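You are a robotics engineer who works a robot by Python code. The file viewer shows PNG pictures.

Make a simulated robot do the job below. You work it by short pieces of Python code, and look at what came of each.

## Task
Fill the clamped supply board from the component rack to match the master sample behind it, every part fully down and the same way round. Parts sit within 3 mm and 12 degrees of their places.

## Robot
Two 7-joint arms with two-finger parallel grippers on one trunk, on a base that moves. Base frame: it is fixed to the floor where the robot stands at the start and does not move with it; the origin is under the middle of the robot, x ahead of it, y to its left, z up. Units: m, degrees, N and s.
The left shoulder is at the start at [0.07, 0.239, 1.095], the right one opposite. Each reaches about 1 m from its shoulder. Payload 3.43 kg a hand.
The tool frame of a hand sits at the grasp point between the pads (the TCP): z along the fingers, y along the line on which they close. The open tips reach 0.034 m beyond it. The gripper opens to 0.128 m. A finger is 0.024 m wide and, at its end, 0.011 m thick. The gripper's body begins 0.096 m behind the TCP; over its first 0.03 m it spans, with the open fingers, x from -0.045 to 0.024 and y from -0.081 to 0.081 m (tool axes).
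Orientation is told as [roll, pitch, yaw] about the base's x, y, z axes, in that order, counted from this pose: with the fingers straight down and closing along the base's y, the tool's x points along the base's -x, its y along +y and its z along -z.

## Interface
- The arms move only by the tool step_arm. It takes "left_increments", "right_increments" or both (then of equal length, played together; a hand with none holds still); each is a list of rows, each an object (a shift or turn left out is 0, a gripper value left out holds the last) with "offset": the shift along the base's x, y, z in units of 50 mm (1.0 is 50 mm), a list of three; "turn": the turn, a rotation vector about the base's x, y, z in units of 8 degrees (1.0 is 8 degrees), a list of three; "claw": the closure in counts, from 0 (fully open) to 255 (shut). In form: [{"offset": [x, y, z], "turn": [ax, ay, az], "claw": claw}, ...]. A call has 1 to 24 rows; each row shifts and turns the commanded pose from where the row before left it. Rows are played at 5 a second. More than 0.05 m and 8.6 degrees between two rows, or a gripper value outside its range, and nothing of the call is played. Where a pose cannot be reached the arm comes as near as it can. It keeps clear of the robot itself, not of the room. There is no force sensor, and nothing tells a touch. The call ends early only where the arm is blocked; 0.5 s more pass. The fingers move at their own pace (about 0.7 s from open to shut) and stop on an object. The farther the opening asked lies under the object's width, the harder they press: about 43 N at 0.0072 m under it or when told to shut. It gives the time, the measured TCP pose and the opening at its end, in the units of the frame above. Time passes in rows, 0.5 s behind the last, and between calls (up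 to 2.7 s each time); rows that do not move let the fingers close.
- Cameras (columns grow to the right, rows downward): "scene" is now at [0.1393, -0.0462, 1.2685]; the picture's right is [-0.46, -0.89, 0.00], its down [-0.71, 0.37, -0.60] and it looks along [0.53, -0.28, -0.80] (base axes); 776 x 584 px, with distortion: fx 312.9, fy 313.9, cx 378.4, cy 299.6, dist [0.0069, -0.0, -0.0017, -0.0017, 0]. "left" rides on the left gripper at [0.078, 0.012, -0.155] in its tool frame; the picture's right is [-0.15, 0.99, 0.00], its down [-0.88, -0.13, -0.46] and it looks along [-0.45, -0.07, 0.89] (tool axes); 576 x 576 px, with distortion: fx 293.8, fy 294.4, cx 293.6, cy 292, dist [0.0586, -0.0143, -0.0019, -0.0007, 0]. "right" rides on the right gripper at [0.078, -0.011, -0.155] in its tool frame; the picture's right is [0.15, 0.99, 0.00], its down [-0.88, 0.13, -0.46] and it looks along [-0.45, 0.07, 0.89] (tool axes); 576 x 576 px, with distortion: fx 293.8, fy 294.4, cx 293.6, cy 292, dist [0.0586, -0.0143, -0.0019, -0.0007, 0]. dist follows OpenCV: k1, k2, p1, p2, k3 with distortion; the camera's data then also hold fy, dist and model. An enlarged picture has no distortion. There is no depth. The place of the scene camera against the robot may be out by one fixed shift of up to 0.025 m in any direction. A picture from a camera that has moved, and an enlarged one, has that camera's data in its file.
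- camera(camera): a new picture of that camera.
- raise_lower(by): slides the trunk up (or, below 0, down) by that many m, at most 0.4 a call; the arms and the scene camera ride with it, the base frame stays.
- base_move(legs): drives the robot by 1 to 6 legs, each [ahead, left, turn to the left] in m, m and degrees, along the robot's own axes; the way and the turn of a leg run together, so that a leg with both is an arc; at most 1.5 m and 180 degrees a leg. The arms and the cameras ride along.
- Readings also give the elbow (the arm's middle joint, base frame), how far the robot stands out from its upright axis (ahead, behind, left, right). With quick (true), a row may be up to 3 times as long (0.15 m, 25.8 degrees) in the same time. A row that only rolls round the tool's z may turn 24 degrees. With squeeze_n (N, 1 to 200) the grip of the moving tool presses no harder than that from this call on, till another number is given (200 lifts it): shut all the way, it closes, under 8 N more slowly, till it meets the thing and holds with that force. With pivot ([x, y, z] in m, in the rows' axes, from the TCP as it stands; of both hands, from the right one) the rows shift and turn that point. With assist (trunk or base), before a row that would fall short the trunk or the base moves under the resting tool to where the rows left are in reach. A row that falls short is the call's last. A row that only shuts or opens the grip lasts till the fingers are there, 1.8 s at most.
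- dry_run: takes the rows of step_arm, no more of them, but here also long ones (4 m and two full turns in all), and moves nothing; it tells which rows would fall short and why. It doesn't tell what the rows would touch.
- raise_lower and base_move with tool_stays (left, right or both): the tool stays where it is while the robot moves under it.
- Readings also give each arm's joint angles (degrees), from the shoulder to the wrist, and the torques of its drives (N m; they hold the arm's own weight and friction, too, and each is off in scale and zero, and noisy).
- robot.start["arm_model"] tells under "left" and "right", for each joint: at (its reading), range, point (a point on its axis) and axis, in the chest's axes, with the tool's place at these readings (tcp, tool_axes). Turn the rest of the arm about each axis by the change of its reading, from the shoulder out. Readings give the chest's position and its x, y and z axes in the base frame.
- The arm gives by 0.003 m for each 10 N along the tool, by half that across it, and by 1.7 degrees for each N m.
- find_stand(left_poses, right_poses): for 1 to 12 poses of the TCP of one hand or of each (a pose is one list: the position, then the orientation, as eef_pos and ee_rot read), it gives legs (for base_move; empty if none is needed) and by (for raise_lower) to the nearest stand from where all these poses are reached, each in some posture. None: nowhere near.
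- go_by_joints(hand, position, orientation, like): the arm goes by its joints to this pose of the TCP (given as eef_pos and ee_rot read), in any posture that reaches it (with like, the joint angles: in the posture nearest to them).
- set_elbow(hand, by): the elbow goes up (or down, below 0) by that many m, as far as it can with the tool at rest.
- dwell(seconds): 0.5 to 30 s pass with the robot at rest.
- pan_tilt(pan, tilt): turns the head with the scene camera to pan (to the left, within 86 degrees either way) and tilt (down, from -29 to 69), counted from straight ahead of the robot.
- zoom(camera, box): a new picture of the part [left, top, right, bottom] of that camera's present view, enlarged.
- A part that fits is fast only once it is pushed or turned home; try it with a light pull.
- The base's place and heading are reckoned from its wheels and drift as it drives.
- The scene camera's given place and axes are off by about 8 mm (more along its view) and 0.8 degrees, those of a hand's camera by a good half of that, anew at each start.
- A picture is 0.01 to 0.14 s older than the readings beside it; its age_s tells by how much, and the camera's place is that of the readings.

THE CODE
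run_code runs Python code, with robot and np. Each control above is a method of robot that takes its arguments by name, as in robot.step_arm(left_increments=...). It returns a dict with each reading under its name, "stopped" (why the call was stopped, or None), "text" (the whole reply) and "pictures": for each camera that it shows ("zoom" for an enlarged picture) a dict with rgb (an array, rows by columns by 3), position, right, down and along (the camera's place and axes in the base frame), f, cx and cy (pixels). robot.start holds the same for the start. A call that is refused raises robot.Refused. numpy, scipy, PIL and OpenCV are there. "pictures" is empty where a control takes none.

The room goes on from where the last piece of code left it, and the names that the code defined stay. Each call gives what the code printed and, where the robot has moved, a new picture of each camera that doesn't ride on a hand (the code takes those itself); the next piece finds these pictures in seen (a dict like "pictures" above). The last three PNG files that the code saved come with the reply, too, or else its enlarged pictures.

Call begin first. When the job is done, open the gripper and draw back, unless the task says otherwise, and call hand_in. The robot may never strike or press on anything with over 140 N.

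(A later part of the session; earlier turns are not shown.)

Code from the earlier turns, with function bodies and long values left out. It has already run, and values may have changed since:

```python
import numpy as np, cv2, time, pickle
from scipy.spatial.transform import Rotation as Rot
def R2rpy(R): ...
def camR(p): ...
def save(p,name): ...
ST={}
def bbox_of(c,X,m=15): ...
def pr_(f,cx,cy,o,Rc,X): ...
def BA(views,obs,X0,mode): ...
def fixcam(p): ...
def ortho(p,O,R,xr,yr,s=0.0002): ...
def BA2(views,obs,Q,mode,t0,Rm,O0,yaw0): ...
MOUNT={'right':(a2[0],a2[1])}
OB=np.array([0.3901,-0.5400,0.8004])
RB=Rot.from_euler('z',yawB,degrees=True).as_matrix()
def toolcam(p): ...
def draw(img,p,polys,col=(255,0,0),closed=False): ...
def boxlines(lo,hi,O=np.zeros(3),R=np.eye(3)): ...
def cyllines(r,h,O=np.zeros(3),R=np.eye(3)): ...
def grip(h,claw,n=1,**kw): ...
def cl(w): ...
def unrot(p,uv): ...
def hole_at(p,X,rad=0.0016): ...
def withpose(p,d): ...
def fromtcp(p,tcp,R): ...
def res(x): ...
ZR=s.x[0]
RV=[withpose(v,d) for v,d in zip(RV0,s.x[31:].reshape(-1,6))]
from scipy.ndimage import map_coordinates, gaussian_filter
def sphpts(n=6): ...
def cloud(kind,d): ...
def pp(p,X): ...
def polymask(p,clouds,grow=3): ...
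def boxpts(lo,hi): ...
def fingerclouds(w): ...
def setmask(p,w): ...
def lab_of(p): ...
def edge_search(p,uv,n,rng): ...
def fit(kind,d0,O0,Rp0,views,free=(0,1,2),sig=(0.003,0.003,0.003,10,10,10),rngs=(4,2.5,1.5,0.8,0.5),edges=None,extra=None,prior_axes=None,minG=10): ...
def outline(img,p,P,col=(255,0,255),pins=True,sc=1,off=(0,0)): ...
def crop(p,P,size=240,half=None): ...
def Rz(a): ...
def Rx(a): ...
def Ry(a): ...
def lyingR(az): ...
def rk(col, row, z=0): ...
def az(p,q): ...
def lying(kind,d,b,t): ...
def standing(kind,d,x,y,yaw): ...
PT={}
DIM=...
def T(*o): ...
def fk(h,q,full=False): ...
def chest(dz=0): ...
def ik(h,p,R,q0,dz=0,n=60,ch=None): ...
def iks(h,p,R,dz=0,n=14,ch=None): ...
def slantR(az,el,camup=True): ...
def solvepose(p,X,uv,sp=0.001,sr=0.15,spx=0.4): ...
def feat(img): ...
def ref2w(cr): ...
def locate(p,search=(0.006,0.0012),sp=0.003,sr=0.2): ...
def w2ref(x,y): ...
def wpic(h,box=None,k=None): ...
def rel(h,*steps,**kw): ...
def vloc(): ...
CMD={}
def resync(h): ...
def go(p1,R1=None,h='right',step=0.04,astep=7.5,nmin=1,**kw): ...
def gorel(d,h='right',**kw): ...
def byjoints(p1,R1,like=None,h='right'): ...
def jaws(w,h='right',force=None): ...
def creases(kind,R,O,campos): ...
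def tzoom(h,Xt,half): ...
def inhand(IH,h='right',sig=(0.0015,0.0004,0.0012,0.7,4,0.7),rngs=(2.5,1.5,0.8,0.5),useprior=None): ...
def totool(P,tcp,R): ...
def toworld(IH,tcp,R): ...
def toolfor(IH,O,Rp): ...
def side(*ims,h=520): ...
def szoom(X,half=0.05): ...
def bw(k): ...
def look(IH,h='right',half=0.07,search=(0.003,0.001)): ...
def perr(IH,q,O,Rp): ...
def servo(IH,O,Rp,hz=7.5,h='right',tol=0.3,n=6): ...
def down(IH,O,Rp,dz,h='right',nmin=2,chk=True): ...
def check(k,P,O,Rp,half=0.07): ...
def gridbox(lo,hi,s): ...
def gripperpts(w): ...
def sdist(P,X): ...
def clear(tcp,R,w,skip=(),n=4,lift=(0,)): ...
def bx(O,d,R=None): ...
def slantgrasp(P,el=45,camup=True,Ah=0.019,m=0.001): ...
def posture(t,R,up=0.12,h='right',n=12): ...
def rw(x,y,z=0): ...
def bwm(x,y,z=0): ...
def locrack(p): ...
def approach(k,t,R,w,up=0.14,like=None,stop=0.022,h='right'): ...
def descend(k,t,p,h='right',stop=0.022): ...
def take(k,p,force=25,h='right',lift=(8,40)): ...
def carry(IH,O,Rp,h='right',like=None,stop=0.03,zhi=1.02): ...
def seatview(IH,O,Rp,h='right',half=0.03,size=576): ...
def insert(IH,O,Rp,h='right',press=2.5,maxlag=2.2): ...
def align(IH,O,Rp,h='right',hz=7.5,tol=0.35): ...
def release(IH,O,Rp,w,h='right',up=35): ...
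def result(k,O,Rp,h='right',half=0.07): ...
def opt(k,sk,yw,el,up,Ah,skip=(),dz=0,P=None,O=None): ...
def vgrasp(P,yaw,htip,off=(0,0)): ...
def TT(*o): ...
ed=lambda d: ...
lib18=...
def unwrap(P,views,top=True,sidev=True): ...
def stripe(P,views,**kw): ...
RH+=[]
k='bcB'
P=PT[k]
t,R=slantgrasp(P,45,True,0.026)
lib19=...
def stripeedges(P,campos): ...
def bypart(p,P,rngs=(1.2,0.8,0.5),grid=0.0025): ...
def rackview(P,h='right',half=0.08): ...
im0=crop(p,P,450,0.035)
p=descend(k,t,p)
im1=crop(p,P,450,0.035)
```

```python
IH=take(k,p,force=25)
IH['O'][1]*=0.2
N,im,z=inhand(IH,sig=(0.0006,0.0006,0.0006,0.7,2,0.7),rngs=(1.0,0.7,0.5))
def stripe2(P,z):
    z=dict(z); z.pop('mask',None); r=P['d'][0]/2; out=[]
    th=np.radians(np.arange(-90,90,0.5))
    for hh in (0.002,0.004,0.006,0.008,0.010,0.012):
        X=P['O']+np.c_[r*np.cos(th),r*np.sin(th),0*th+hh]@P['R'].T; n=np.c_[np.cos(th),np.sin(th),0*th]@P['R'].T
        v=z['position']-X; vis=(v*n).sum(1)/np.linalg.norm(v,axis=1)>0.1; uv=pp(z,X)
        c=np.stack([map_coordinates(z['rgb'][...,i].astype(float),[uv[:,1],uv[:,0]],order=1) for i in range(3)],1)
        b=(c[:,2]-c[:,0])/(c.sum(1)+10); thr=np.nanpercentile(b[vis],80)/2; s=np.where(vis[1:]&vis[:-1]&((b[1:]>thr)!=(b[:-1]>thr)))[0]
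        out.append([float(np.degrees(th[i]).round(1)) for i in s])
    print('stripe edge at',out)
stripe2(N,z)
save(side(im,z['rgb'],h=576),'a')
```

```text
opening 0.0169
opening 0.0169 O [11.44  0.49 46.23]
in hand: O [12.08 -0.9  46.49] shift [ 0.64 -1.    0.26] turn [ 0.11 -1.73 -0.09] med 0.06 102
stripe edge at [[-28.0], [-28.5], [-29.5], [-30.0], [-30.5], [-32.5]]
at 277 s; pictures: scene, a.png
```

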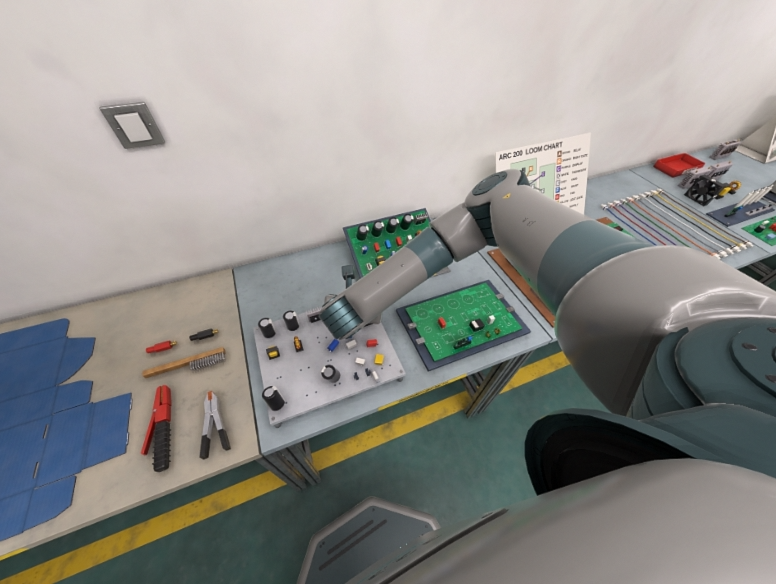

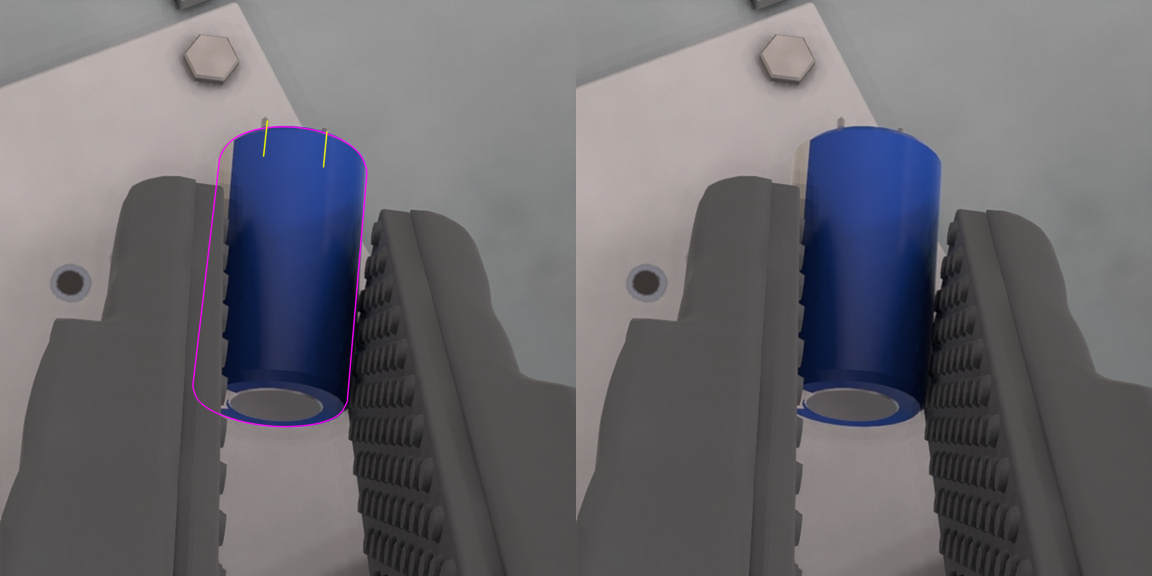

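```python
lib20=r'''
def refit(P,z,tips=None,sig=(0.0006,0.001,0.0006,3,2,3),rngs=(0.8,0.6,0.5),L=0.0052):
    ed=stripeedges(P,z['position']) if P['kind']=='cyl' else (creases('box',P['R'],P['O'],z['position']) if P['d'][3]<0.0015 else None)
    def ex(d,O,R):
        if tips is None: return []
        uv=pp(z,O+np.array([[a,b,-L] for a,b in P['pins']])@R.T); uv=uv[np.argsort(uv[:,0])]
        return ((uv-np.array(tips))/[0.7,1.5]).ravel()
    F=fit(P['kind'],P['d'],P['O'],P['R'],[z],free=(),sig=sig,rngs=rngs,prior_axes=np.eye(3),edges=ed,extra=ex)
    N=dict(P); N.update(O=F['O'],R=F['R']); print('refit O',(N['O']*1000).round(2),'turn in part axes',(P['R'].T@np.degrees(F['x'][3:6])).round(2),'med',round(F['med'],2),'tips',np.round(ex(None,N['O'],N['R']),1))
    im=z['rgb'].copy(); outline(im,z,N)
    if ed is not None: draw(im,z,[N['O']+e@N['R'].T for e in ed(N['d'])],(0,255,255))
    return N,im
'''
open('lib20.py','w').write(lib20); exec(lib20)
N2,im=refit(IH,z,tips=[(264.5,117.5),(324,127.5)]); stripe2(N2,z)
print(N2['R'])
save(side(cv2.resize(im[90:450,170:400],None,fx=2,fy=2),cv2.resize(z['rgb'][90:200,220:370],None,fx=4,fy=4,interpolation=cv2.INTER_CUBIC),h=600),'a')
```

```text
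refit O [12.2  -1.12 46.39] turn in part axes [ 1.3  -1.47 -1.21] med 0.05 tips [ 0.1  0.1 -0.1  0.2]
stripe edge at [[-28.5], [-29.0], [-29.0], [-29.0], [-29.0], [-30.5]]
[[ 0.0519 -0.7202 -0.6918]
 [-0.9953 -0.0944  0.0236]
 [-0.0823  0.6873 -0.7217]]
at 277 s; pictures: a.png
```

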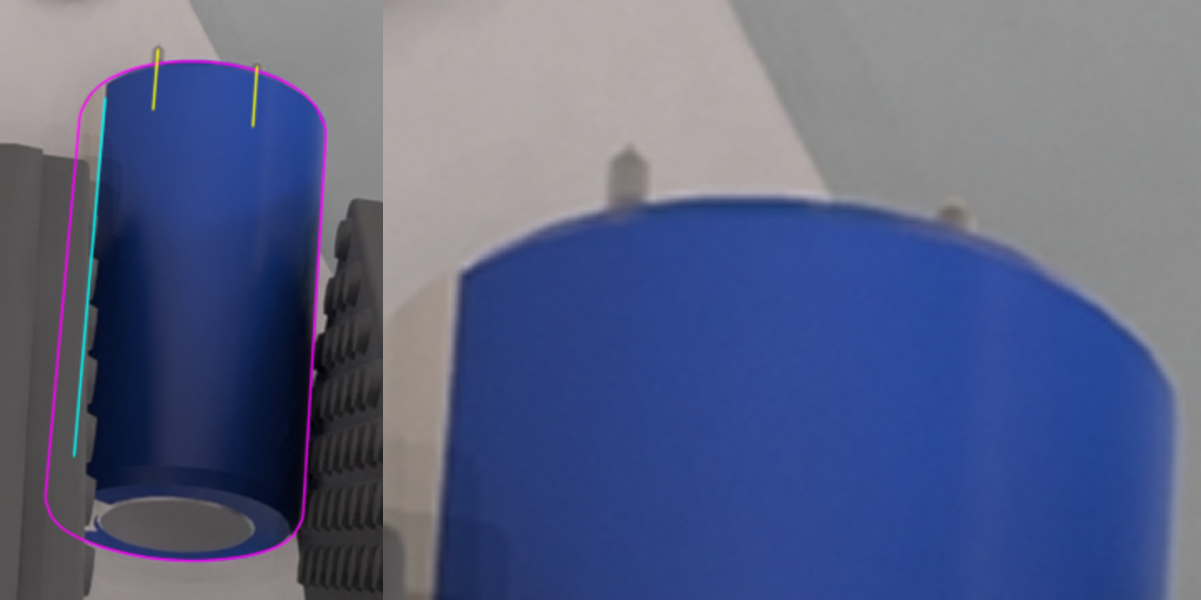

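```python
IH=N2; O=bw('bc2'); Rp=RB.copy()
t,R=toolfor(IH,O,Rp); print(clear(t,R,0.026,skip=(k,),n=5))
carry(IH,O,Rp)
N,im,z=inhand(IH,sig=(0.0004,0.0004,0.0004,0.7,1,0.7),rngs=(0.6,0.5))
q=align(IH,O,Rp); im=seatview(IH,O,Rp)
ok,q=insert(IH,O,Rp); print(ok)
save(side(im,seatview(IH,O,Rp)),'a')
```

```text
[(8.5, 'finger', 'board'), (10.1, 'finger', 'relay'), (10.3, 'finger', 'slot'), (10.7, 'finger', 'card'), (12.1, 'finger', 'cardchips')]
margin 33 [  21.   82.  -44.   84.  131.  -73. -104.]
byjoints err [-0.3  0.3 -0.4] [22.2, 83.1, -45.8, 85.1, 131.6, -71.5, -103.7]
opening 0.0165 [18.8, 68.1, -46.8, 67.5, 125.5, -71.0, -114.3]
in hand: O [12.45 -0.68 46.53] shift [0.25 0.44 0.14] turn [-0.02 -0.16  0.02] med 0.05 110
servo [-0.2  -0.27 11.63] [-0.03  0.19  0.14] 61
servo [-0.19  0.59  7.89] [-0.17 -0.19 -0.35] 60
servo [ 0.13 -0.53  8.04] [ 0.31 -0.3   0.16] 60
servo [-0.21 -0.07  7.93] [ 0.13  0.46 -0.33] 61
servo [-0.12 -0.2   7.56] [-0.16 -0.27  0.08] 59
down 2.0 -> seat err [ 0.26 -0.36  5.78] [-0.18 -0.26  0.09] lag [-0.5  -0.15  1.12] open 0.0165
down 2.0 -> seat err [ 0.24 -0.67  5.45] [-0.11 -0.35  0.07] lag [-0.59 -0.51  2.76] open 0.0165
down 2.0 -> seat err [ 0.66 -1.25  1.69] [-0.33 -0.34  0.09] lag [-0.16 -0.91  1.09] open 0.0165
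down 2.0 -> seat err [ 0.66 -1.27  1.41] [-0.26 -0.43  0.11] lag [-0.22 -0.99  2.79] open 0.0165
down 2.0 -> seat err [ 0.67 -1.25  1.37] [-0.03 -0.46  0.14] lag [-0.22 -1.14  4.66] open 0.0165
BLOCKED at 1.37
False
at 293 s; pictures: scene, a.png
```

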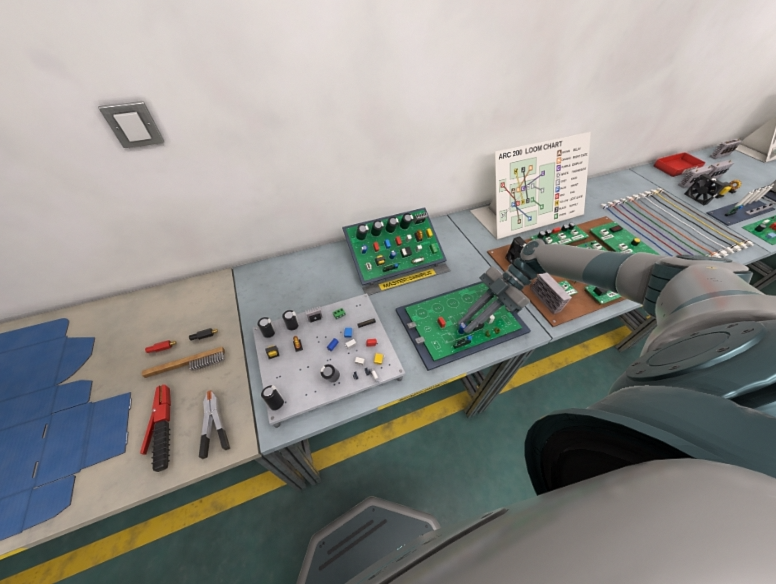

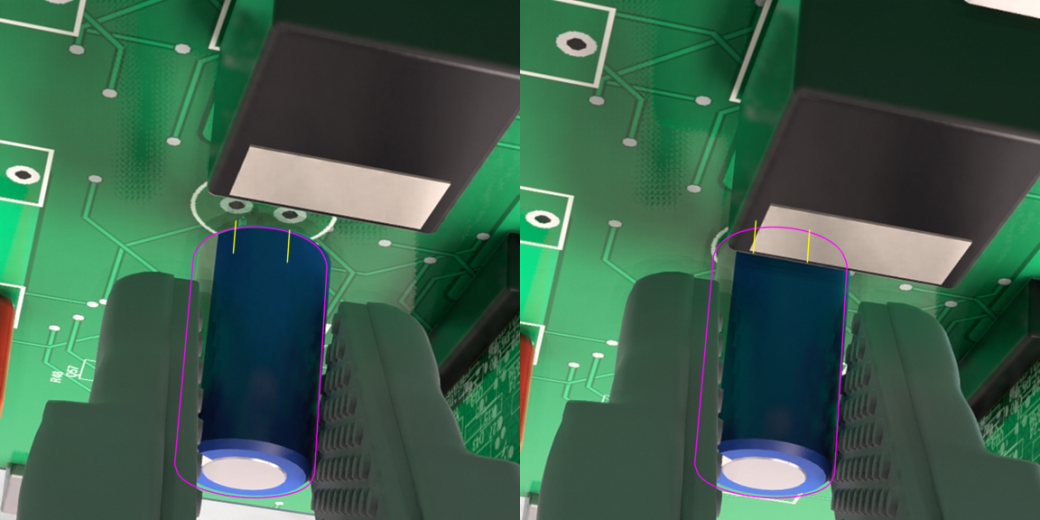

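```python
release(IH,O,Rp,0.026,up=40)
t,R=CMD['right']; p=locate(tzoom('right',R.T@(O+[0,0,0.01]-t),0.07)); z1=fromtcp(tzoom('right',R.T@(O+[0,0,0.015]-t),0.03),p['tcp'],p['R']); setmask(z1,ST['right_opening'])
im=result(k,O,Rp)
save(side(im,szoom(O+[0,0,0.01],0.03)),'a')
```

```text
open 0.0257
at 296 s; pictures: scene, a.png
```

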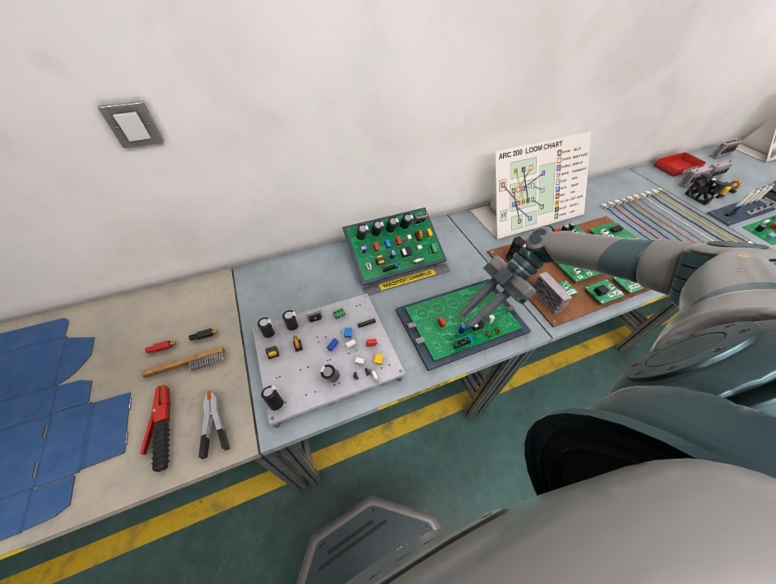

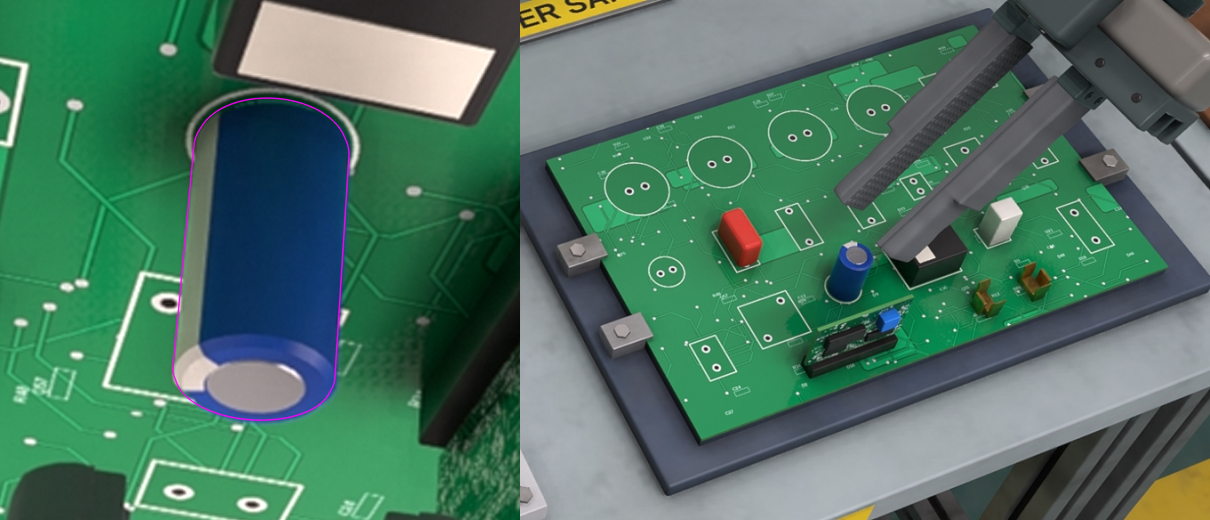

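```python
lib21=r'''
SFIX=[np.zeros(3),np.eye(3)]
def scenefix(X,search=(0.004,0.001),sp=0.004,sr=0.3,learn=False):
    p=szoom(np.array(X),0.03); Rc=camR(p); o=np.array(p['position'])+Rc@SFIX[0]; R2=Rc@SFIX[1]; o0=np.array(p['position'])
    p=dict(p); p.update(position=o,right=R2[:,0],down=R2[:,1],along=R2[:,2],tcp=o,R=R2); p.pop('fy',None)
    MOUNT['scene']=(np.zeros(3),np.eye(3))
    try: q=locate(p,search,sp,sr)
    finally: MOUNT.pop('scene')
    if learn: SFIX[0]=Rc.T@(q['position']-o0); SFIX[1]=Rc.T@camR(q)
    return q
def twoview(IH,h='right',sig=(0.0012,0.0008,0.0012,1.5,4,1.5),rngs=(1.5,0.9,0.6,0.5),others=True):
    q=look(IH,h); W=toworld(IH,q['tcp'],q['R'])
    z=fromtcp(tzoom(h,IH['O']+IH['R'][:,2]*IH['d'][2]/2,max(IH['d'][:3])*0.5+0.018),q['tcp'],q['R']); setmask(z,ST[h+'_opening']-0.0006)
    s=scenefix(W['O']); s['tcp'],s['R']=q['tcp'],q['R']; setmask(s,ST[h+'_opening']-0.0006)
    for v in (z,s):
        c=W['O']+W['R'][:,2]*W['d'][2]/2; near=[P for P in PT.values() if P.get('done') and (P['O']+P['R'][:,2]*P['d'][2]/2-c)@(v['position']-c)>0]
        if near: v['mask']|=polymask(v,[P['O']+cloud(P['kind'],P['d'])@P['R'].T for P in near],3)
    F=fit(W['kind'],W['d'],W['O'],W['R'],[z,s],free=(),sig=sig,rngs=rngs,prior_axes=q['R']); N=dict(W); N.update(O=F['O'],R=F['R'])
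    print('two views: marks',s['inl'],'shift (board axes)',(RB.T@(N['O']-W['O'])*1000).round(2),'turn',(RB.T@Rot.from_matrix(N['R']@W['R'].T).as_rotvec(degrees=True)).round(2),'med',round(F['med'],2),F['n'])
    return totool(N,q['tcp'],q['R']),side(crop(z,N,520),crop(s,N,520))
'''
open('lib21.py','w').write(lib21); exec(lib21)
s=scenefix(OB,search=(0.016,0.003,0.001),sp=0.02,sr=1.5,learn=True); print(s['inl'],s['err'],SFIX[0]*1000,Rot.from_matrix(SFIX[1]).as_rotvec(degrees=True))
s=scenefix(OB); print(s['inl'],s['err'])
for k2 in ['bcB','red1','wh2','relay']:
    P=PT[k2]; F=fit(P['kind'],P['d'],P['O'],P['R'],[s]+([z1] if k2=='bcB' else []),free=(),sig=(0.001,0.001,0.001,0.3,0.3,0.3),prior_axes=RB,rngs=(0.8,0.5)); print(k2,(F['x'][:3]*1000).round(2),round(F['med'],2))
save(side(*[crop(s,PT[k2],300) for k2 in ['bcB','red1','wh2','relay']],h=300),'a')
```

```text
221 0.07683178978749805 [-1.8801  0.3016  7.2773] [ 0.6052  0.8308 -0.0021]
221 0.07633565155876924
bcB [-0.17 -0.39  0.36] 0.09
red1 [-0.1  -0.37  0.12] 0.07
wh2 [ 0.   -0.56  0.35] 0.07
relay [-0.2   0.33 -0.45] 0.08
at 296 s; pictures: a.png
```

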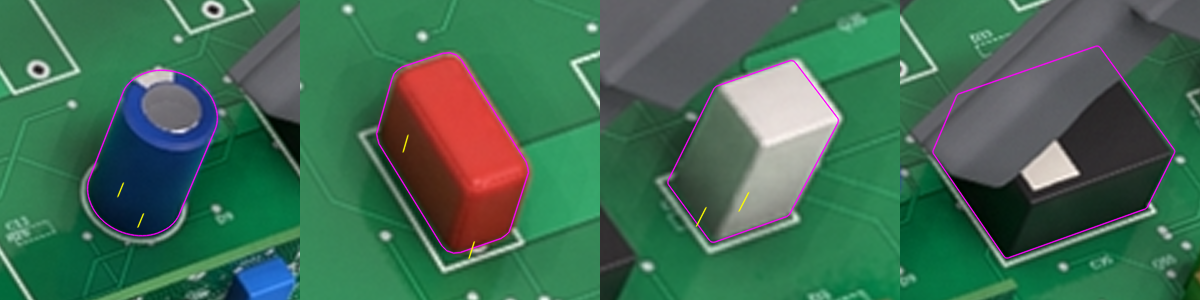

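```python
lib22=r'''
def cyledges(P,campos,rd):
    se=stripeedges(P,campos); a=np.linspace(0,2*np.pi,41)
    def f(d):
        C=np.c_[rd*np.cos(a),rd*np.sin(a),0*a+d[2]+0.0001]
        return np.vstack([se(d),np.stack([C[:-1],C[1:]],1)])
    return f
def refit2(P0,P,z,hg,tips=None,rngs=(1.0,0.7,0.5,0.4),L=0.0052,rd=0.00545,sg=0.0004):
    """P0: pose before the grip; the gripped spot (hg up the axis) stays, the part may pivot about it"""
    ed=cyledges(P,z['position'],rd) if P['kind']=='cyl' else (creases('box',P['R'],P['O'],z['position']) if P['d'][3]<0.0015 else None)
    g0=P0['O']+P0['R'][:,2]*hg; g0[1]=0
    def ex(d,O,R):
        e=(O+R[:,2]*hg-g0)/[sg,0.0006,sg]
        if tips is None: return e
        uv=pp(z,O+np.array([[a,b,-L] for a,b in P['pins']])@R.T); uv=uv[np.argsort(uv[:,0])]
        return np.r_[e,((uv-np.array(tips))/[0.7,1.5]).ravel()]
    F=fit(P['kind'],P['d'],P['O'],P['R'],[z],free=(),sig=(0.003,0.003,0.003,4,6,4),rngs=rngs,prior_axes=np.eye(3),edges=ed,extra=ex)
    N=dict(P); N.update(O=F['O'],R=F['R']); print('refit O',(N['O']*1000).round(2),'turn since grip, part axes',Rot.from_matrix(P0['R'].T@N['R']).as_rotvec(degrees=True).round(2),'med',round(F['med'],2),'res',np.round(ex(None,N['O'],N['R']),1))
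    im=z['rgb'].copy(); outline(im,z,N)
    if ed is not None: draw(im,z,[N['O']+e@N['R'].T for e in ed(N['d'])],(0,255,255))
    return N,im
'''
open('lib22.py','w').write(lib22); exec(lib22)
P=PT['bcB']; imd=z1['rgb'].copy(); draw(imd,z1,[P['O']+e@P['R'].T for e in cyledges(P,z1['position'],0.00545)(P['d'])],(255,255,0))
k='bcA'; P=PT[k]; t,R=slantgrasp(P,45,True,0.028)
print(clear(t,R,0.024,skip=(k,'rack'),lift=(0,0.02,0.05)))
p=approach(k,t,R,0.024); im0=crop(p,P,450,0.035)
save(side(imd,im0),'a')
```

```text
[(3.2, 'finger', 'wh1'), (9.8, 'finger', 'blu'), (35.3, 'finger', 'term'), (41.5, 'finger', 'red2')]
margin 37 [ 61.  42. -76.  79. 116. -78.  88.]
byjoints err [-1.3 -0.2  0.8] [61.5, 43.8, -72.9, 82.9, 115.4, -79.7, 91.9]
rack fix: holes 6 5 err 0.16 shift [ 1.01 -0.87 -0.16]
lag [ 0.76 -0.35 -0.62] [52.2, 35.6, -74.9, 64.7, 112.2, -75.5, 76.2]
at 306 s; pictures: scene, a.png
```

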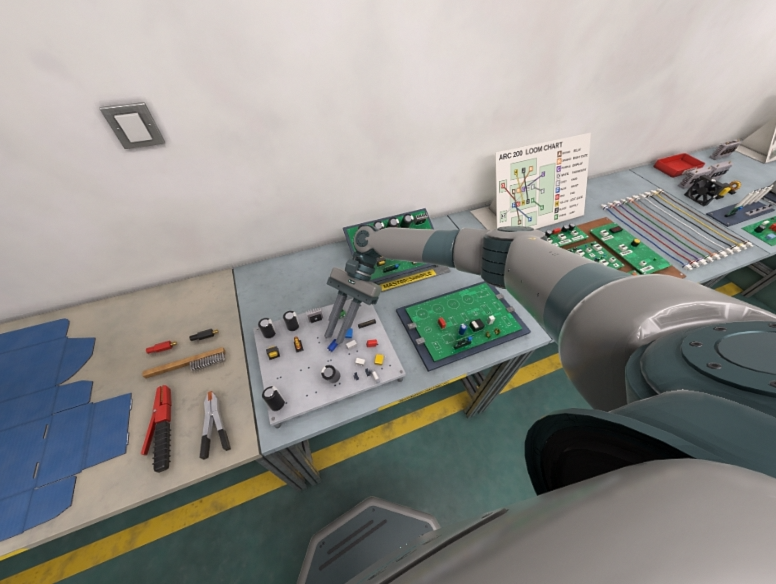

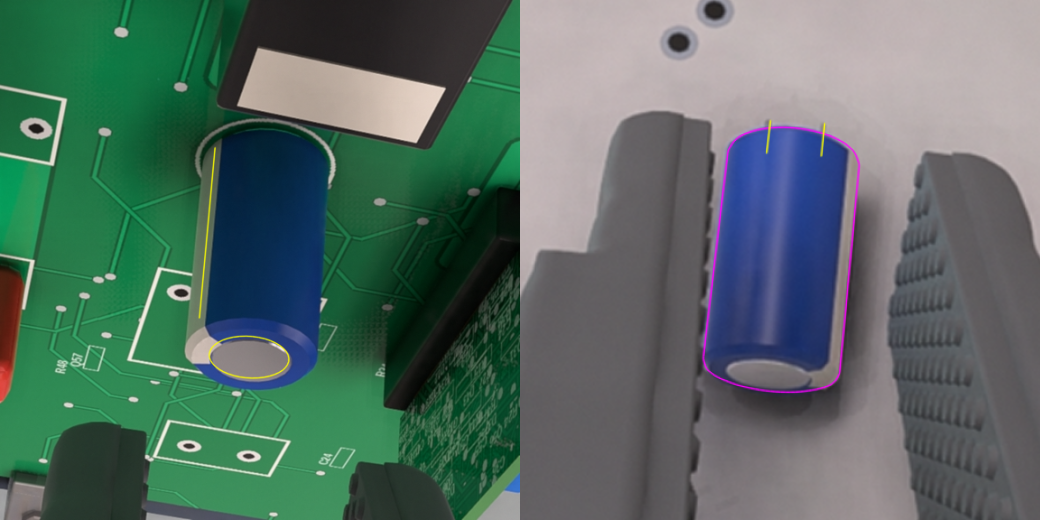

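```python
P1=dict(PT['bcB']); P1['d']=P1['d']+[0,0,0.0003,0]
s=scenefix(P1['O']); 
stripe(P1,[z1]); stripe(P1,[s]); stripe2(P1,z1)
print('bcA'); stripe2(P,p)
o1=ortho(s,P1['O']+[0,0,0.0318],RB,(-0.012,0.012),(-0.012,0.012),0.00006); o2=ortho(z1,P1['O']+[0,0,0.0318],RB,(-0.012,0.012),(-0.012,0.012),0.00006)
for o in (o1,o2): cv2.line(o,(200,0),(200,400),(255,0,0),1); cv2.line(o,(0,200),(400,200),(255,0,0),1)
save(side(o1,o2,h=400),'a')
```

```text
top rise [-31.2, -31.6] fall [31.1, 29.7]
side rise [-35.8, -35.7, -35.7] fall []
top rise [-36.2, -35.8] fall [22.0, 22.3]
side rise [] fall []
stripe edge at [[-37.0], [-36.5], [-37.0], [-36.5], [-36.5], [-36.5]]
bcA
stripe edge at [[32.5], [32.0], [32.5], [32.5], [32.0], [32.0]]
at 306 s; pictures: a.png
```

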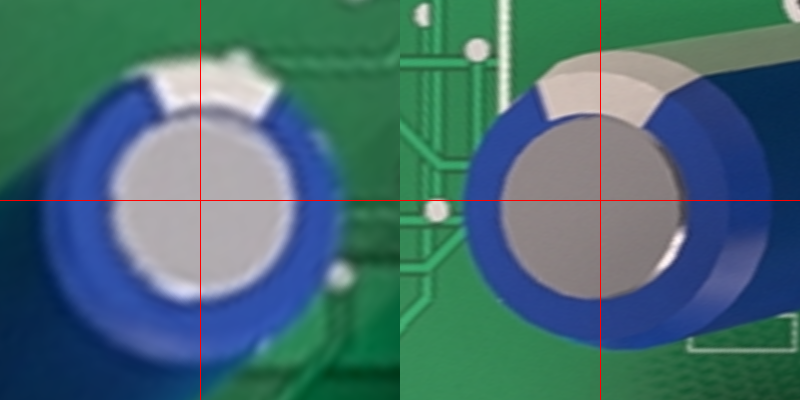

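```python
lib22=lib22.replace('d[2]+0.0001','d[2]+0.0005'); open('lib22.py','w').write(lib22); exec(lib22)
p=descend(k,t,p); im0=crop(p,P,576,0.03)
IH0=take(k,p,force=30)
IH=dict(IH0,O=IH0['O']*[1,0,1])
N,im,z=inhand(IH,sig=(0.001,0.001,0.001,1.5,3,1.5),rngs=(1.2,0.8,0.5))
N2,im=refit2(IH0,N,z,0.025); stripe2(N2,z)
save(side(im0,im,h=576),'a')
```

```text
rack fix: holes 8 7 err 0.46 shift [ 1.57 -0.43 -0.47]
at grasp, err [-0.06 -0.05 -0.42]
opening 0.0164
opening 0.0164 O [13.78  0.12 47.89]
in hand: O [13.69 -0.19 47.46] shift [-0.08 -0.19 -0.43] turn [-0.33 -1.26  0.32] med 0.05 118
refit O [13.5  -0.13 48.12] turn since grip, part axes [-1.16 -0.12 -3.83] med 0.08 res [ 0.2 -0.5 -0.3]
stripe edge at [[32.5], [32.0], [32.0], [32.0], [32.0], [31.5]]
at 311 s; pictures: scene, a.png
```

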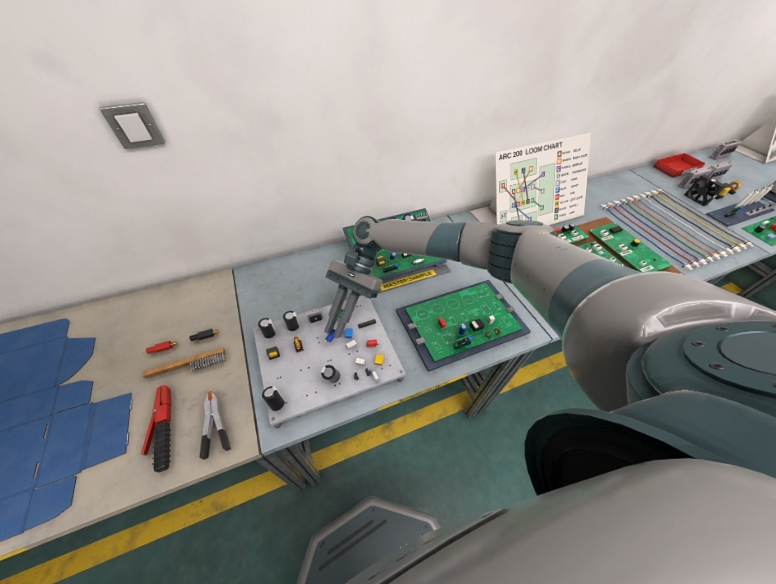

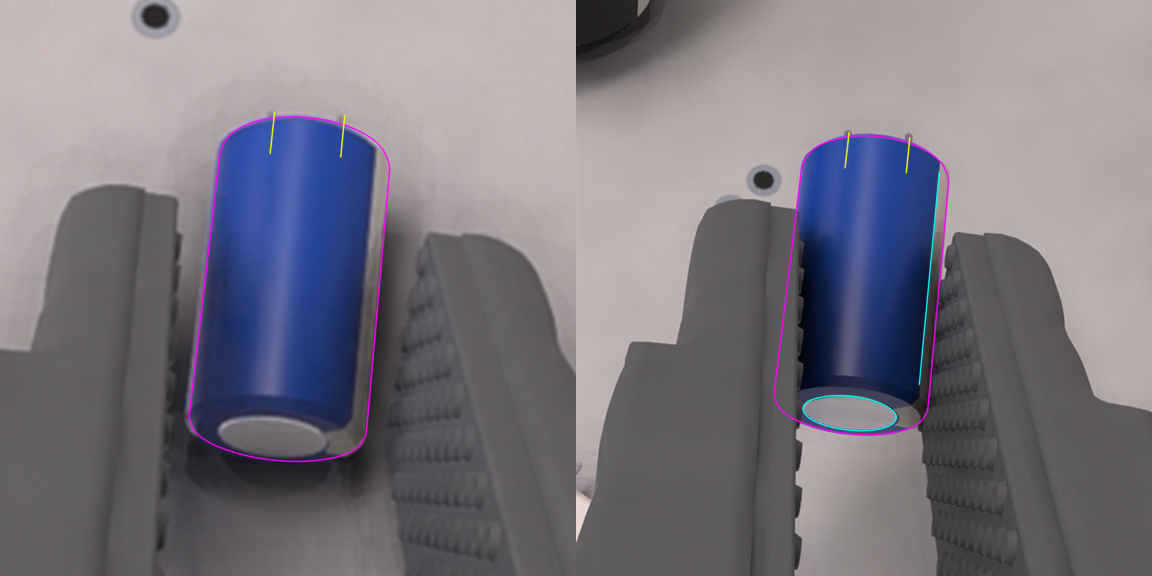

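```python
IH=N2; O=bw('bc1'); Rp=RB@Rz(90)
t,R=toolfor(IH,O,Rp); print(clear(t,R,0.023,skip=(k,),n=5))
carry(IH,O,Rp,stop=0.018)
N,im,z=inhand(IH,sig=(0.0004,0.0004,0.0004,0.7,1,0.7),rngs=(0.6,0.5))
N2,im=refit2(IH0,IH,z,0.025,rngs=(0.7,0.5,0.4))
N3,im2=twoview(IH)
save(side(im,im2),'a')
```

```text
[(2.1, 'finger', 'clampL'), (11.1, 'finger', 'board'), (13.5, 'finger', 'red1'), (29.1, 'finger', 'card'), (29.1, 'finger', 'table')]
margin 6 [ 36.  78. -74. 138.   8. -71.  94.]
byjoints err [-0.9 -0.9  0.1] [35.7, 78.4, -74.1, 138.3, 8.1, -71.3, 94.0]
opening 0.0164 [23.3, 66.7, -76.8, 118.1, -9.3, -61.7, 102.1]
in hand: O [13.64 -0.13 48.1 ] shift [ 0.14  0.01 -0.02] turn [-0.05 -0.23  0.04] med 0.1 118
refit O [13.71 -0.12 48.07] turn since grip, part axes [-0.8  -0.25 -3.74] med 0.07 res [ 0.4 -0.5 -0.1]
two views: marks 157 shift (board axes) [ 0.49  0.02 -0.92] turn [0.28 2.74 0.01] med 0.1 118
at 317 s; pictures: scene, a.png
```

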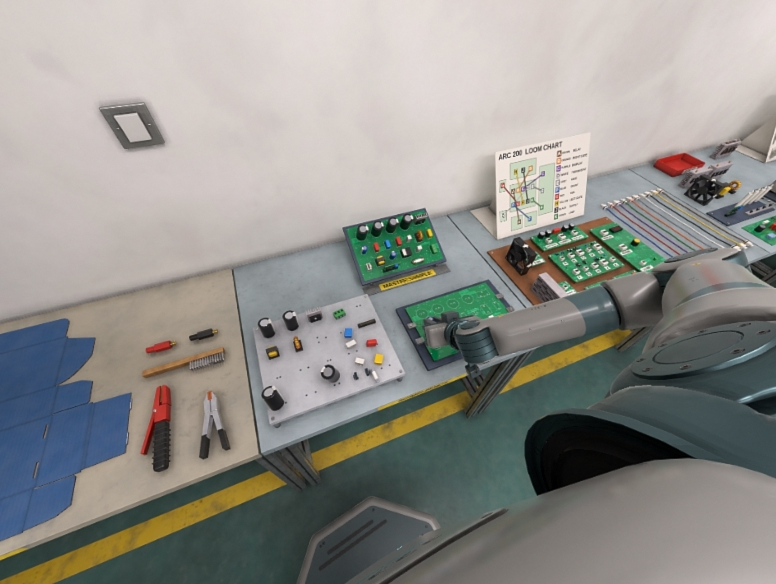

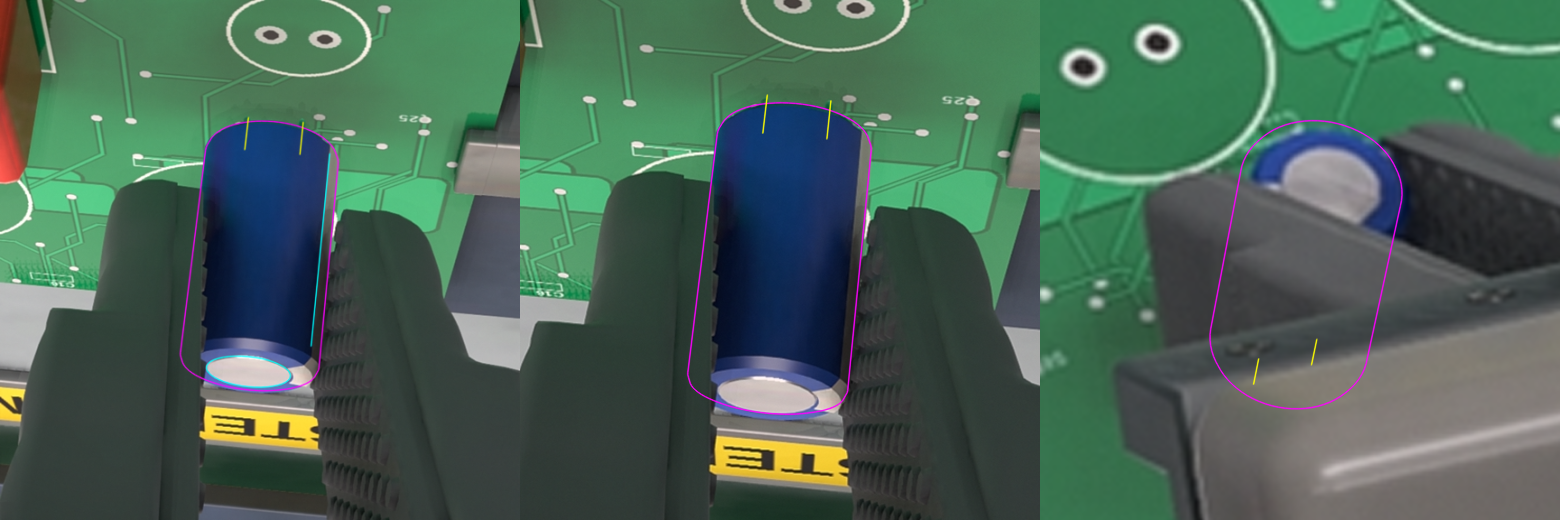

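```python
IH=N2
q=align(IH,O,Rp); im=seatview(IH,O,Rp)
ok,q=insert(IH,O,Rp); print(ok)
save(side(im,seatview(IH,O,Rp)),'a')
```

```text
servo [-0.55  0.74 12.38] [0.06 0.08 0.14] 53
servo [0.04 0.01 7.18] [-0.11 -0.31 -0.35] 51
down 2.0 -> seat err [-0.05  0.1   5.64] [-0.08 -0.33 -0.33] lag [ 0.33 -1.08  0.47] open 0.0164
down 2.0 -> seat err [0.08 0.34 4.14] [-0.1  -0.37 -0.34] lag [ 0.43 -0.82  0.95] open 0.0164
down 2.0 -> seat err [0.41 0.56 1.82] [-0.1  -0.35 -0.33] lag [ 0.77 -0.6   0.64] open 0.0164
down 2.0 -> seat err [0.43 0.1  0.86] [-0.09 -0.44 -0.33] lag [ 0.73 -1.07  1.64] open 0.0164
down 2.0 -> seat err [0.43 0.53 0.16] [-0.15 -0.57 -0.38] lag [ 0.61 -0.58  2.88] open 0.0164
True
at 323 s; pictures: scene, a.png
```

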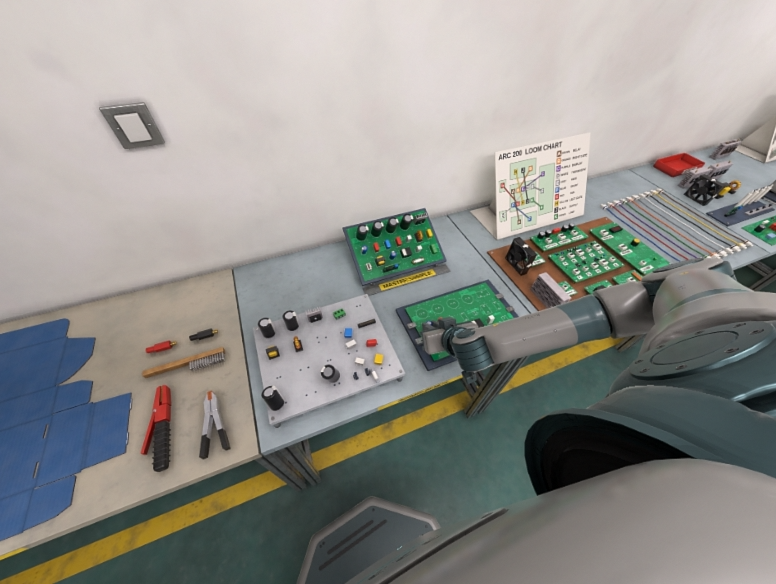

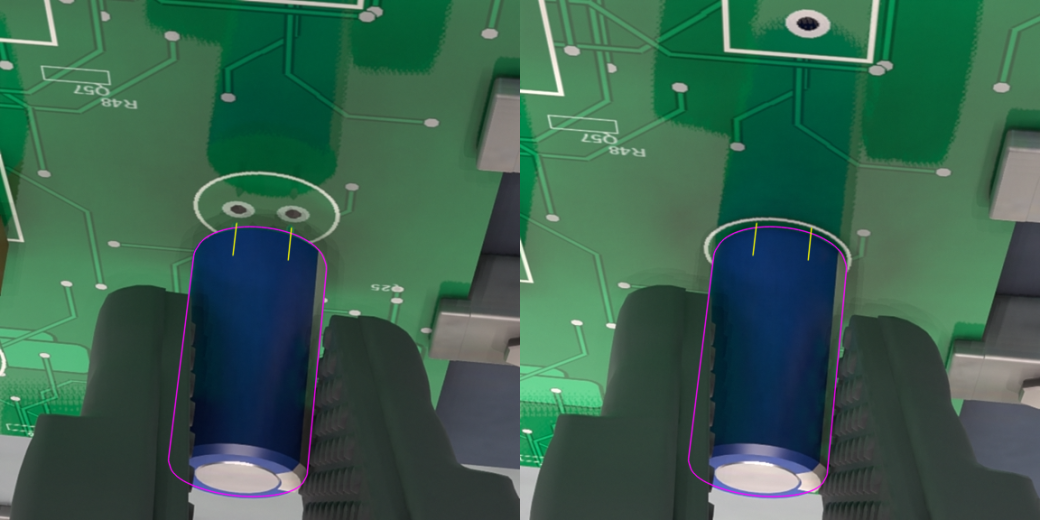

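```python
release(IH,O,Rp,0.023,up=40)
im=result(k,O,Rp); save(im,'a')
def vlying(P,htip=0.002,hc=None,flip=False):
    """vertical grasp across a lying part; hc: finger centre along the part's axis"""
    zp=P['R'][:,2].copy(); zp[2]=0; zp/=np.linalg.norm(zp); R=slantR(np.degrees(np.arctan2(zp[1],zp[0])),90,not flip)
    c=P['O']+zp*(P['d'][2]/2 if hc is None else hc); c[2]=ZR+htip+0.034; return c,R
P=PT['wh1']
for hc in (-0.004,0,0.004,0.0125):
    t,R=vlying(P,hc=hc); print('wh1',hc,clear(t,R,0.018,skip=('wh1','rack'),n=2),R2rpy(R))
P=PT['blu']
for hc in (0.0,0.010,0.02,0.024):
    t,R=vlying(P,hc=hc); print('blu',hc,clear(t,R,0.031,skip=('blu','rack'),n=2))
for a in [('term','term',180,45,False,0.019),('conn','conn',0,45,True,0.0185),('conn','conn',0,45,False,0.0185),('yel','yel',0,45,True,0.019),('blu','blu',180,45,True,0.019,('wh1',))]: opt(*a)
```

```text
open 0.0245
wh1 -0.004 [(6.7, 'finger', 'blu'), (23.2, 'finger', 'conn')] [  0.       0.     -89.1884]
wh1 0 [(4.6, 'finger', 'blu'), (23.2, 'finger', 'conn')] [  0.       0.     -89.1884]
wh1 0.004 [(2.4, 'finger', 'blu'), (23.2, 'finger', 'conn')] [  0.       0.     -89.1884]
wh1 0.0125 [(-1.1, 'finger', 'blu'), (20.7, 'finger', 'red2')] [  0.       0.     -89.1884]
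blu 0.0 [(4.1, 'finger', 'wh1'), (20.8, 'finger', 'rslot')]
blu 0.01 [(-1.2, 'finger', 'wh1'), (10.9, 'finger', 'rslot')]
blu 0.02 [(-3.1, 'finger', 'wh1'), (1.1, 'finger', 'rslot')]
blu 0.024 [(-2.9, 'finger', 'wh1'), (-2.0, 'finger', 'rslot')]
term term 180 el 45 False dz 0 pick [41] [(15.5, 'finger', 'hs')] place az -99 [] [(2.7, 'finger', 'clampR'), (20.0, 'finger', 'table')]
conn conn 0 el 45 True dz 0 pick [34] [(8.2, 'finger', 'yel')] place az 80 [15] [(2.8, 'finger', 'clampL'), (16.8, 'cam', 'rclips')]
conn conn 0 el 45 False dz 0 pick [43] [(8.2, 'finger', 'yel')] place az 80 [19] [(2.8, 'finger', 'clampL'), (19.8, 'finger', 'table')]
yel yel 0 el 45 True dz 0 pick [19] [(-1.9, 'finger', 'fuse')] place az 81 [30] [(10.6, 'finger', 'wh2'), (14.4, 'finger', 'clampR')]
blu blu 180 el 45 True dz 0 pick [44] [(4.9, 'finger', 'rslot')] place az -99 [46] [(4.8, 'finger', 'relay'), (6.2, 'finger', 'bcB')]
at 327 s; pictures: scene, a.png
```

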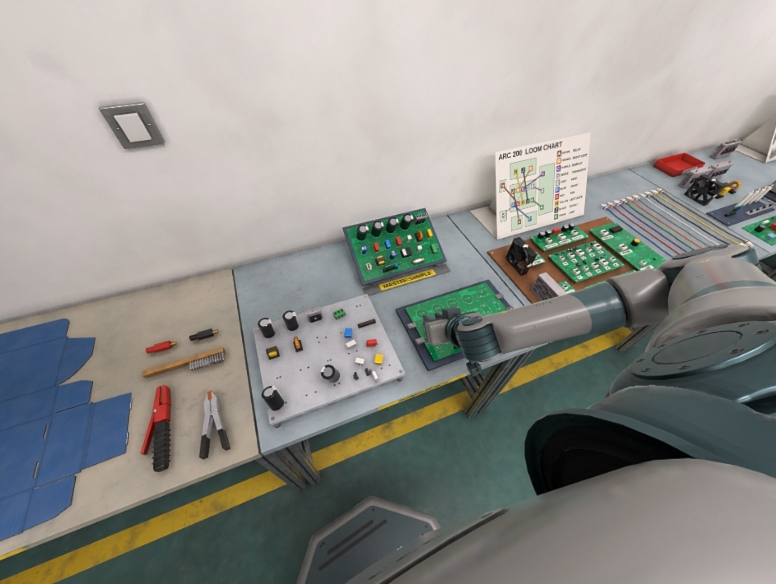

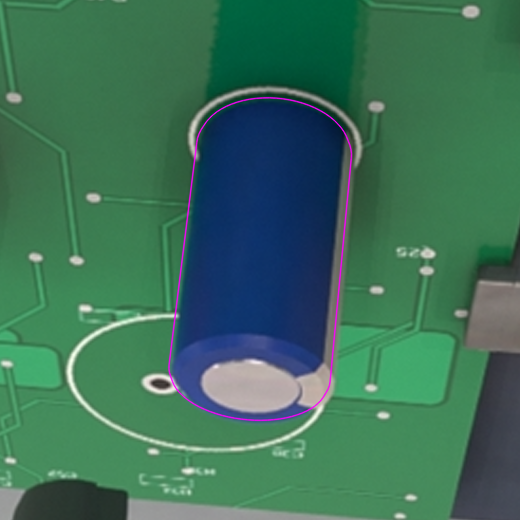

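```python
k='wh1'; P=PT[k]
t,R=vlying(P,htip=0.0025,hc=0.001,flip=True); print(R2rpy(R),clear(t,R,0.019,skip=(k,'rack'),n=2))
p=approach(k,t,R,0.019); im0=crop(p,P,450,0.035)
p=descend(k,t,p); im1=crop(p,P,450,0.035)
IH=take(k,p,force=20,lift=(6,18))
d=RB@np.array([0,0.060,0]); go(CMD['right'][0]+d); gorel([0,0,-18],nmin=2); gorel([0,0,-5.7],nmin=3)
print(jaws(0.024)); gorel([0,0,30],nmin=3); jaws(0.04)
P['O']=P['O']+d
p=tzoom('right',CMD['right'][1].T@(P['O']-CMD['right'][0]),0.09); setmask(p,0.04); p=locrack(p)
F=fit('box',P['d'],P['O'],P['R'],[p],free=(),sig=(0.002,0.0001,0.002,0.1,3,0.1),rngs=(1.5,0.8,0.5),edges=creases('box',P['R'],P['O'],p['position'])); print(F['x']*1000,F['med']); P.update(O=F['O'],R=F['R'])
save(side(im0,im1,crop(p,P,450,0.035),h=450),'a')
```

```text
[ 0.      0.     90.8116] [(3.6, 'finger', 'blu'), (22.7, 'finger', 'conn')]
margin 34 [ 78.  41. -99. 110.  75. -77. -20.]
byjoints err [0.  0.2 1. ] [78.9, 42.2, -95.1, 112.6, 77.2, -81.6, -19.1]
rack fix: holes 6 6 err 0.07 shift [ 0.08 -0.77 -0.2 ]
lag [ 0.05 -0.48 -0.25] [67.3, 38.0, -100.9, 100.8, 66.3, -69.9, -22.0]
rack fix: holes 7 7 err 0.04 shift [-0.06 -0.51  0.15]
at grasp, err [-0.43  0.05  0.49]
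opening 0.0132
opening 0.0132 O [-0.99 -0.44 31.02]
0.0242
rack fix: holes 8 7 err 0.15 shift [-0.08 -0.67  0.44]
[ 0.0208  0.0018 -0.9846  0.0012  1.1281  0.0605] 0.03255165074379892
at 344 s; pictures: scene, a.png
```

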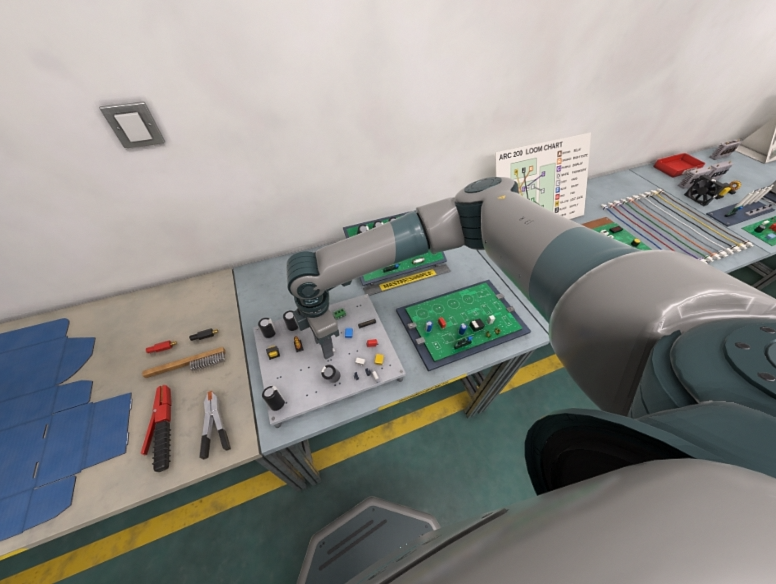

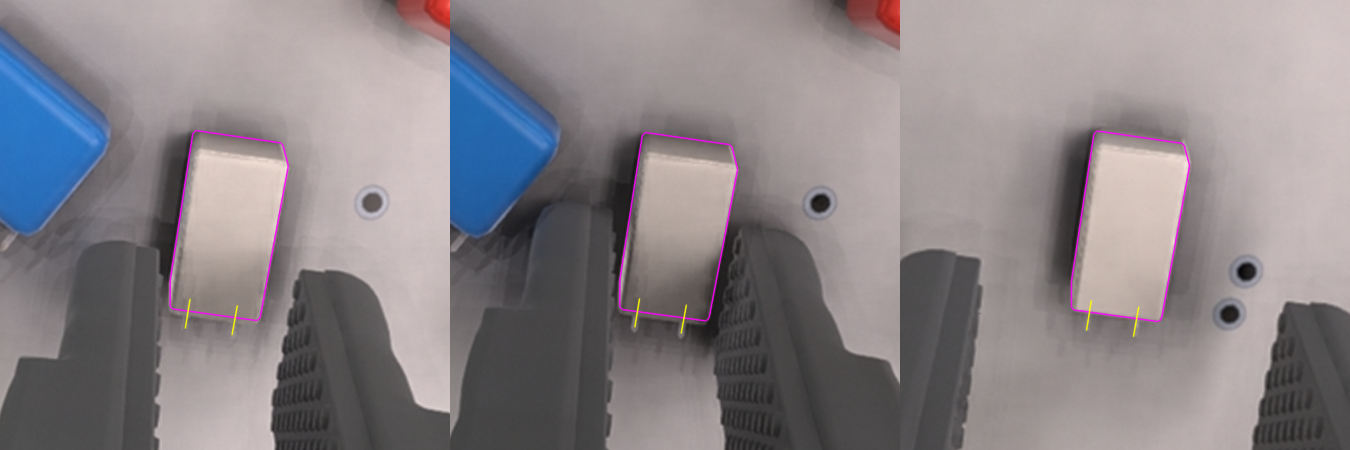

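```python
k='blu'; P=PT[k]; t,R=slantgrasp(P,45,True,0.019)
print(clear(t,R,0.034,skip=(k,'rack'),lift=(0,0.02,0.05)))
p=approach(k,t,R,0.034); im0=crop(p,P,450,0.035)
assert np.abs(p['tcp']-CMD['right'][0]).max()<0.003
p=descend(k,t,p); im0=crop(p,P,450,0.03)
IH0=take(k,p,force=30)
N,im,z=inhand(dict(IH0,O=IH0['O']*[1,0,1]),sig=(0.0006,0.0008,0.0006,0.7,3,0.7),rngs=(1.5,0.8,0.5))
IH,im=refit2(IH0,N,z,0.016,rngs=(0.6,0.5))
O=bw('blu'); Rp=RB@Rz(180); t,R=toolfor(IH,O,Rp); print(clear(t,R,0.033,skip=(k,),n=5))
carry(IH,O,Rp,stop=0.018)
N,_,z=inhand(IH,sig=(0.0004,0.0004,0.0004,0.7,1,0.7),rngs=(0.6,0.5))
N3,im2=twoview(IH,rngs=(1.0,0.6,0.5))
save(side(im0,im,im2,h=420),'a')
```

```text
[(4.9, 'finger', 'rslot'), (13.3, 'finger', 'red2'), (31.1, 'finger', 'term'), (36.0, 'finger', 'wh1')]
margin 26 [ 12.  37. -11. 112.  67. -74. 146.]
byjoints err [-1.3  0.4 -0.9] [14.3, 38.3, -10.9, 115.0, 68.1, -77.1, 150.2]
rack fix: holes 7 7 err 0.08 shift [ 1.09 -1.18 -0.6 ]
lag [ 0.31 -0.7  -0.24] [7.2, 32.4, -14.0, 99.2, 64.7, -64.3, 132.8]
rack fix: holes 6 6 err 0.11 shift [ 0.23 -1.85 -0.76]
at grasp, err [-0.02 -0.03  0.33]
opening 0.026
opening 0.026 O [ 5.09 -0.1  43.99]
in hand: O [ 5.35 -0.34 44.12] shift [ 0.27 -0.34  0.13] turn [-0.03 -0.53  0.09] med 0.01 131
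refit O [ 5.42 -0.37 44.05] turn since grip, part axes [ 0.14  0.26 -0.86] med 0.02 res [ 0.8 -0.4  0.2]
[(2.2, 'finger', 'board'), (5.0, 'finger', 'relay'), (6.2, 'finger', 'bcB'), (20.2, 'finger', 'table'), (26.2, 'cam', 'fan')]
margin 31 [ 13.  72. -21.  77. 121. -81. -97.]
byjoints err [-0.2 -0.2 -1. ] [10.9, 72.3, -19.7, 78.4, 120.3, -80.4, -96.0]
opening 0.026 [16.7, 56.2, -26.5, 54.8, 111.3, -80.8, -112.6]
in hand: O [ 5.49 -0.32 44.04] shift [ 0.07  0.05 -0.01] turn [-0.08 -0.11  0.19] med 0.08 130
two views: marks 217 shift (board axes) [-0.05 -0.39  0.16] turn [ 1.63  0.32 -0.27] med 0.05 162
at 369 s; pictures: scene, a.png
```

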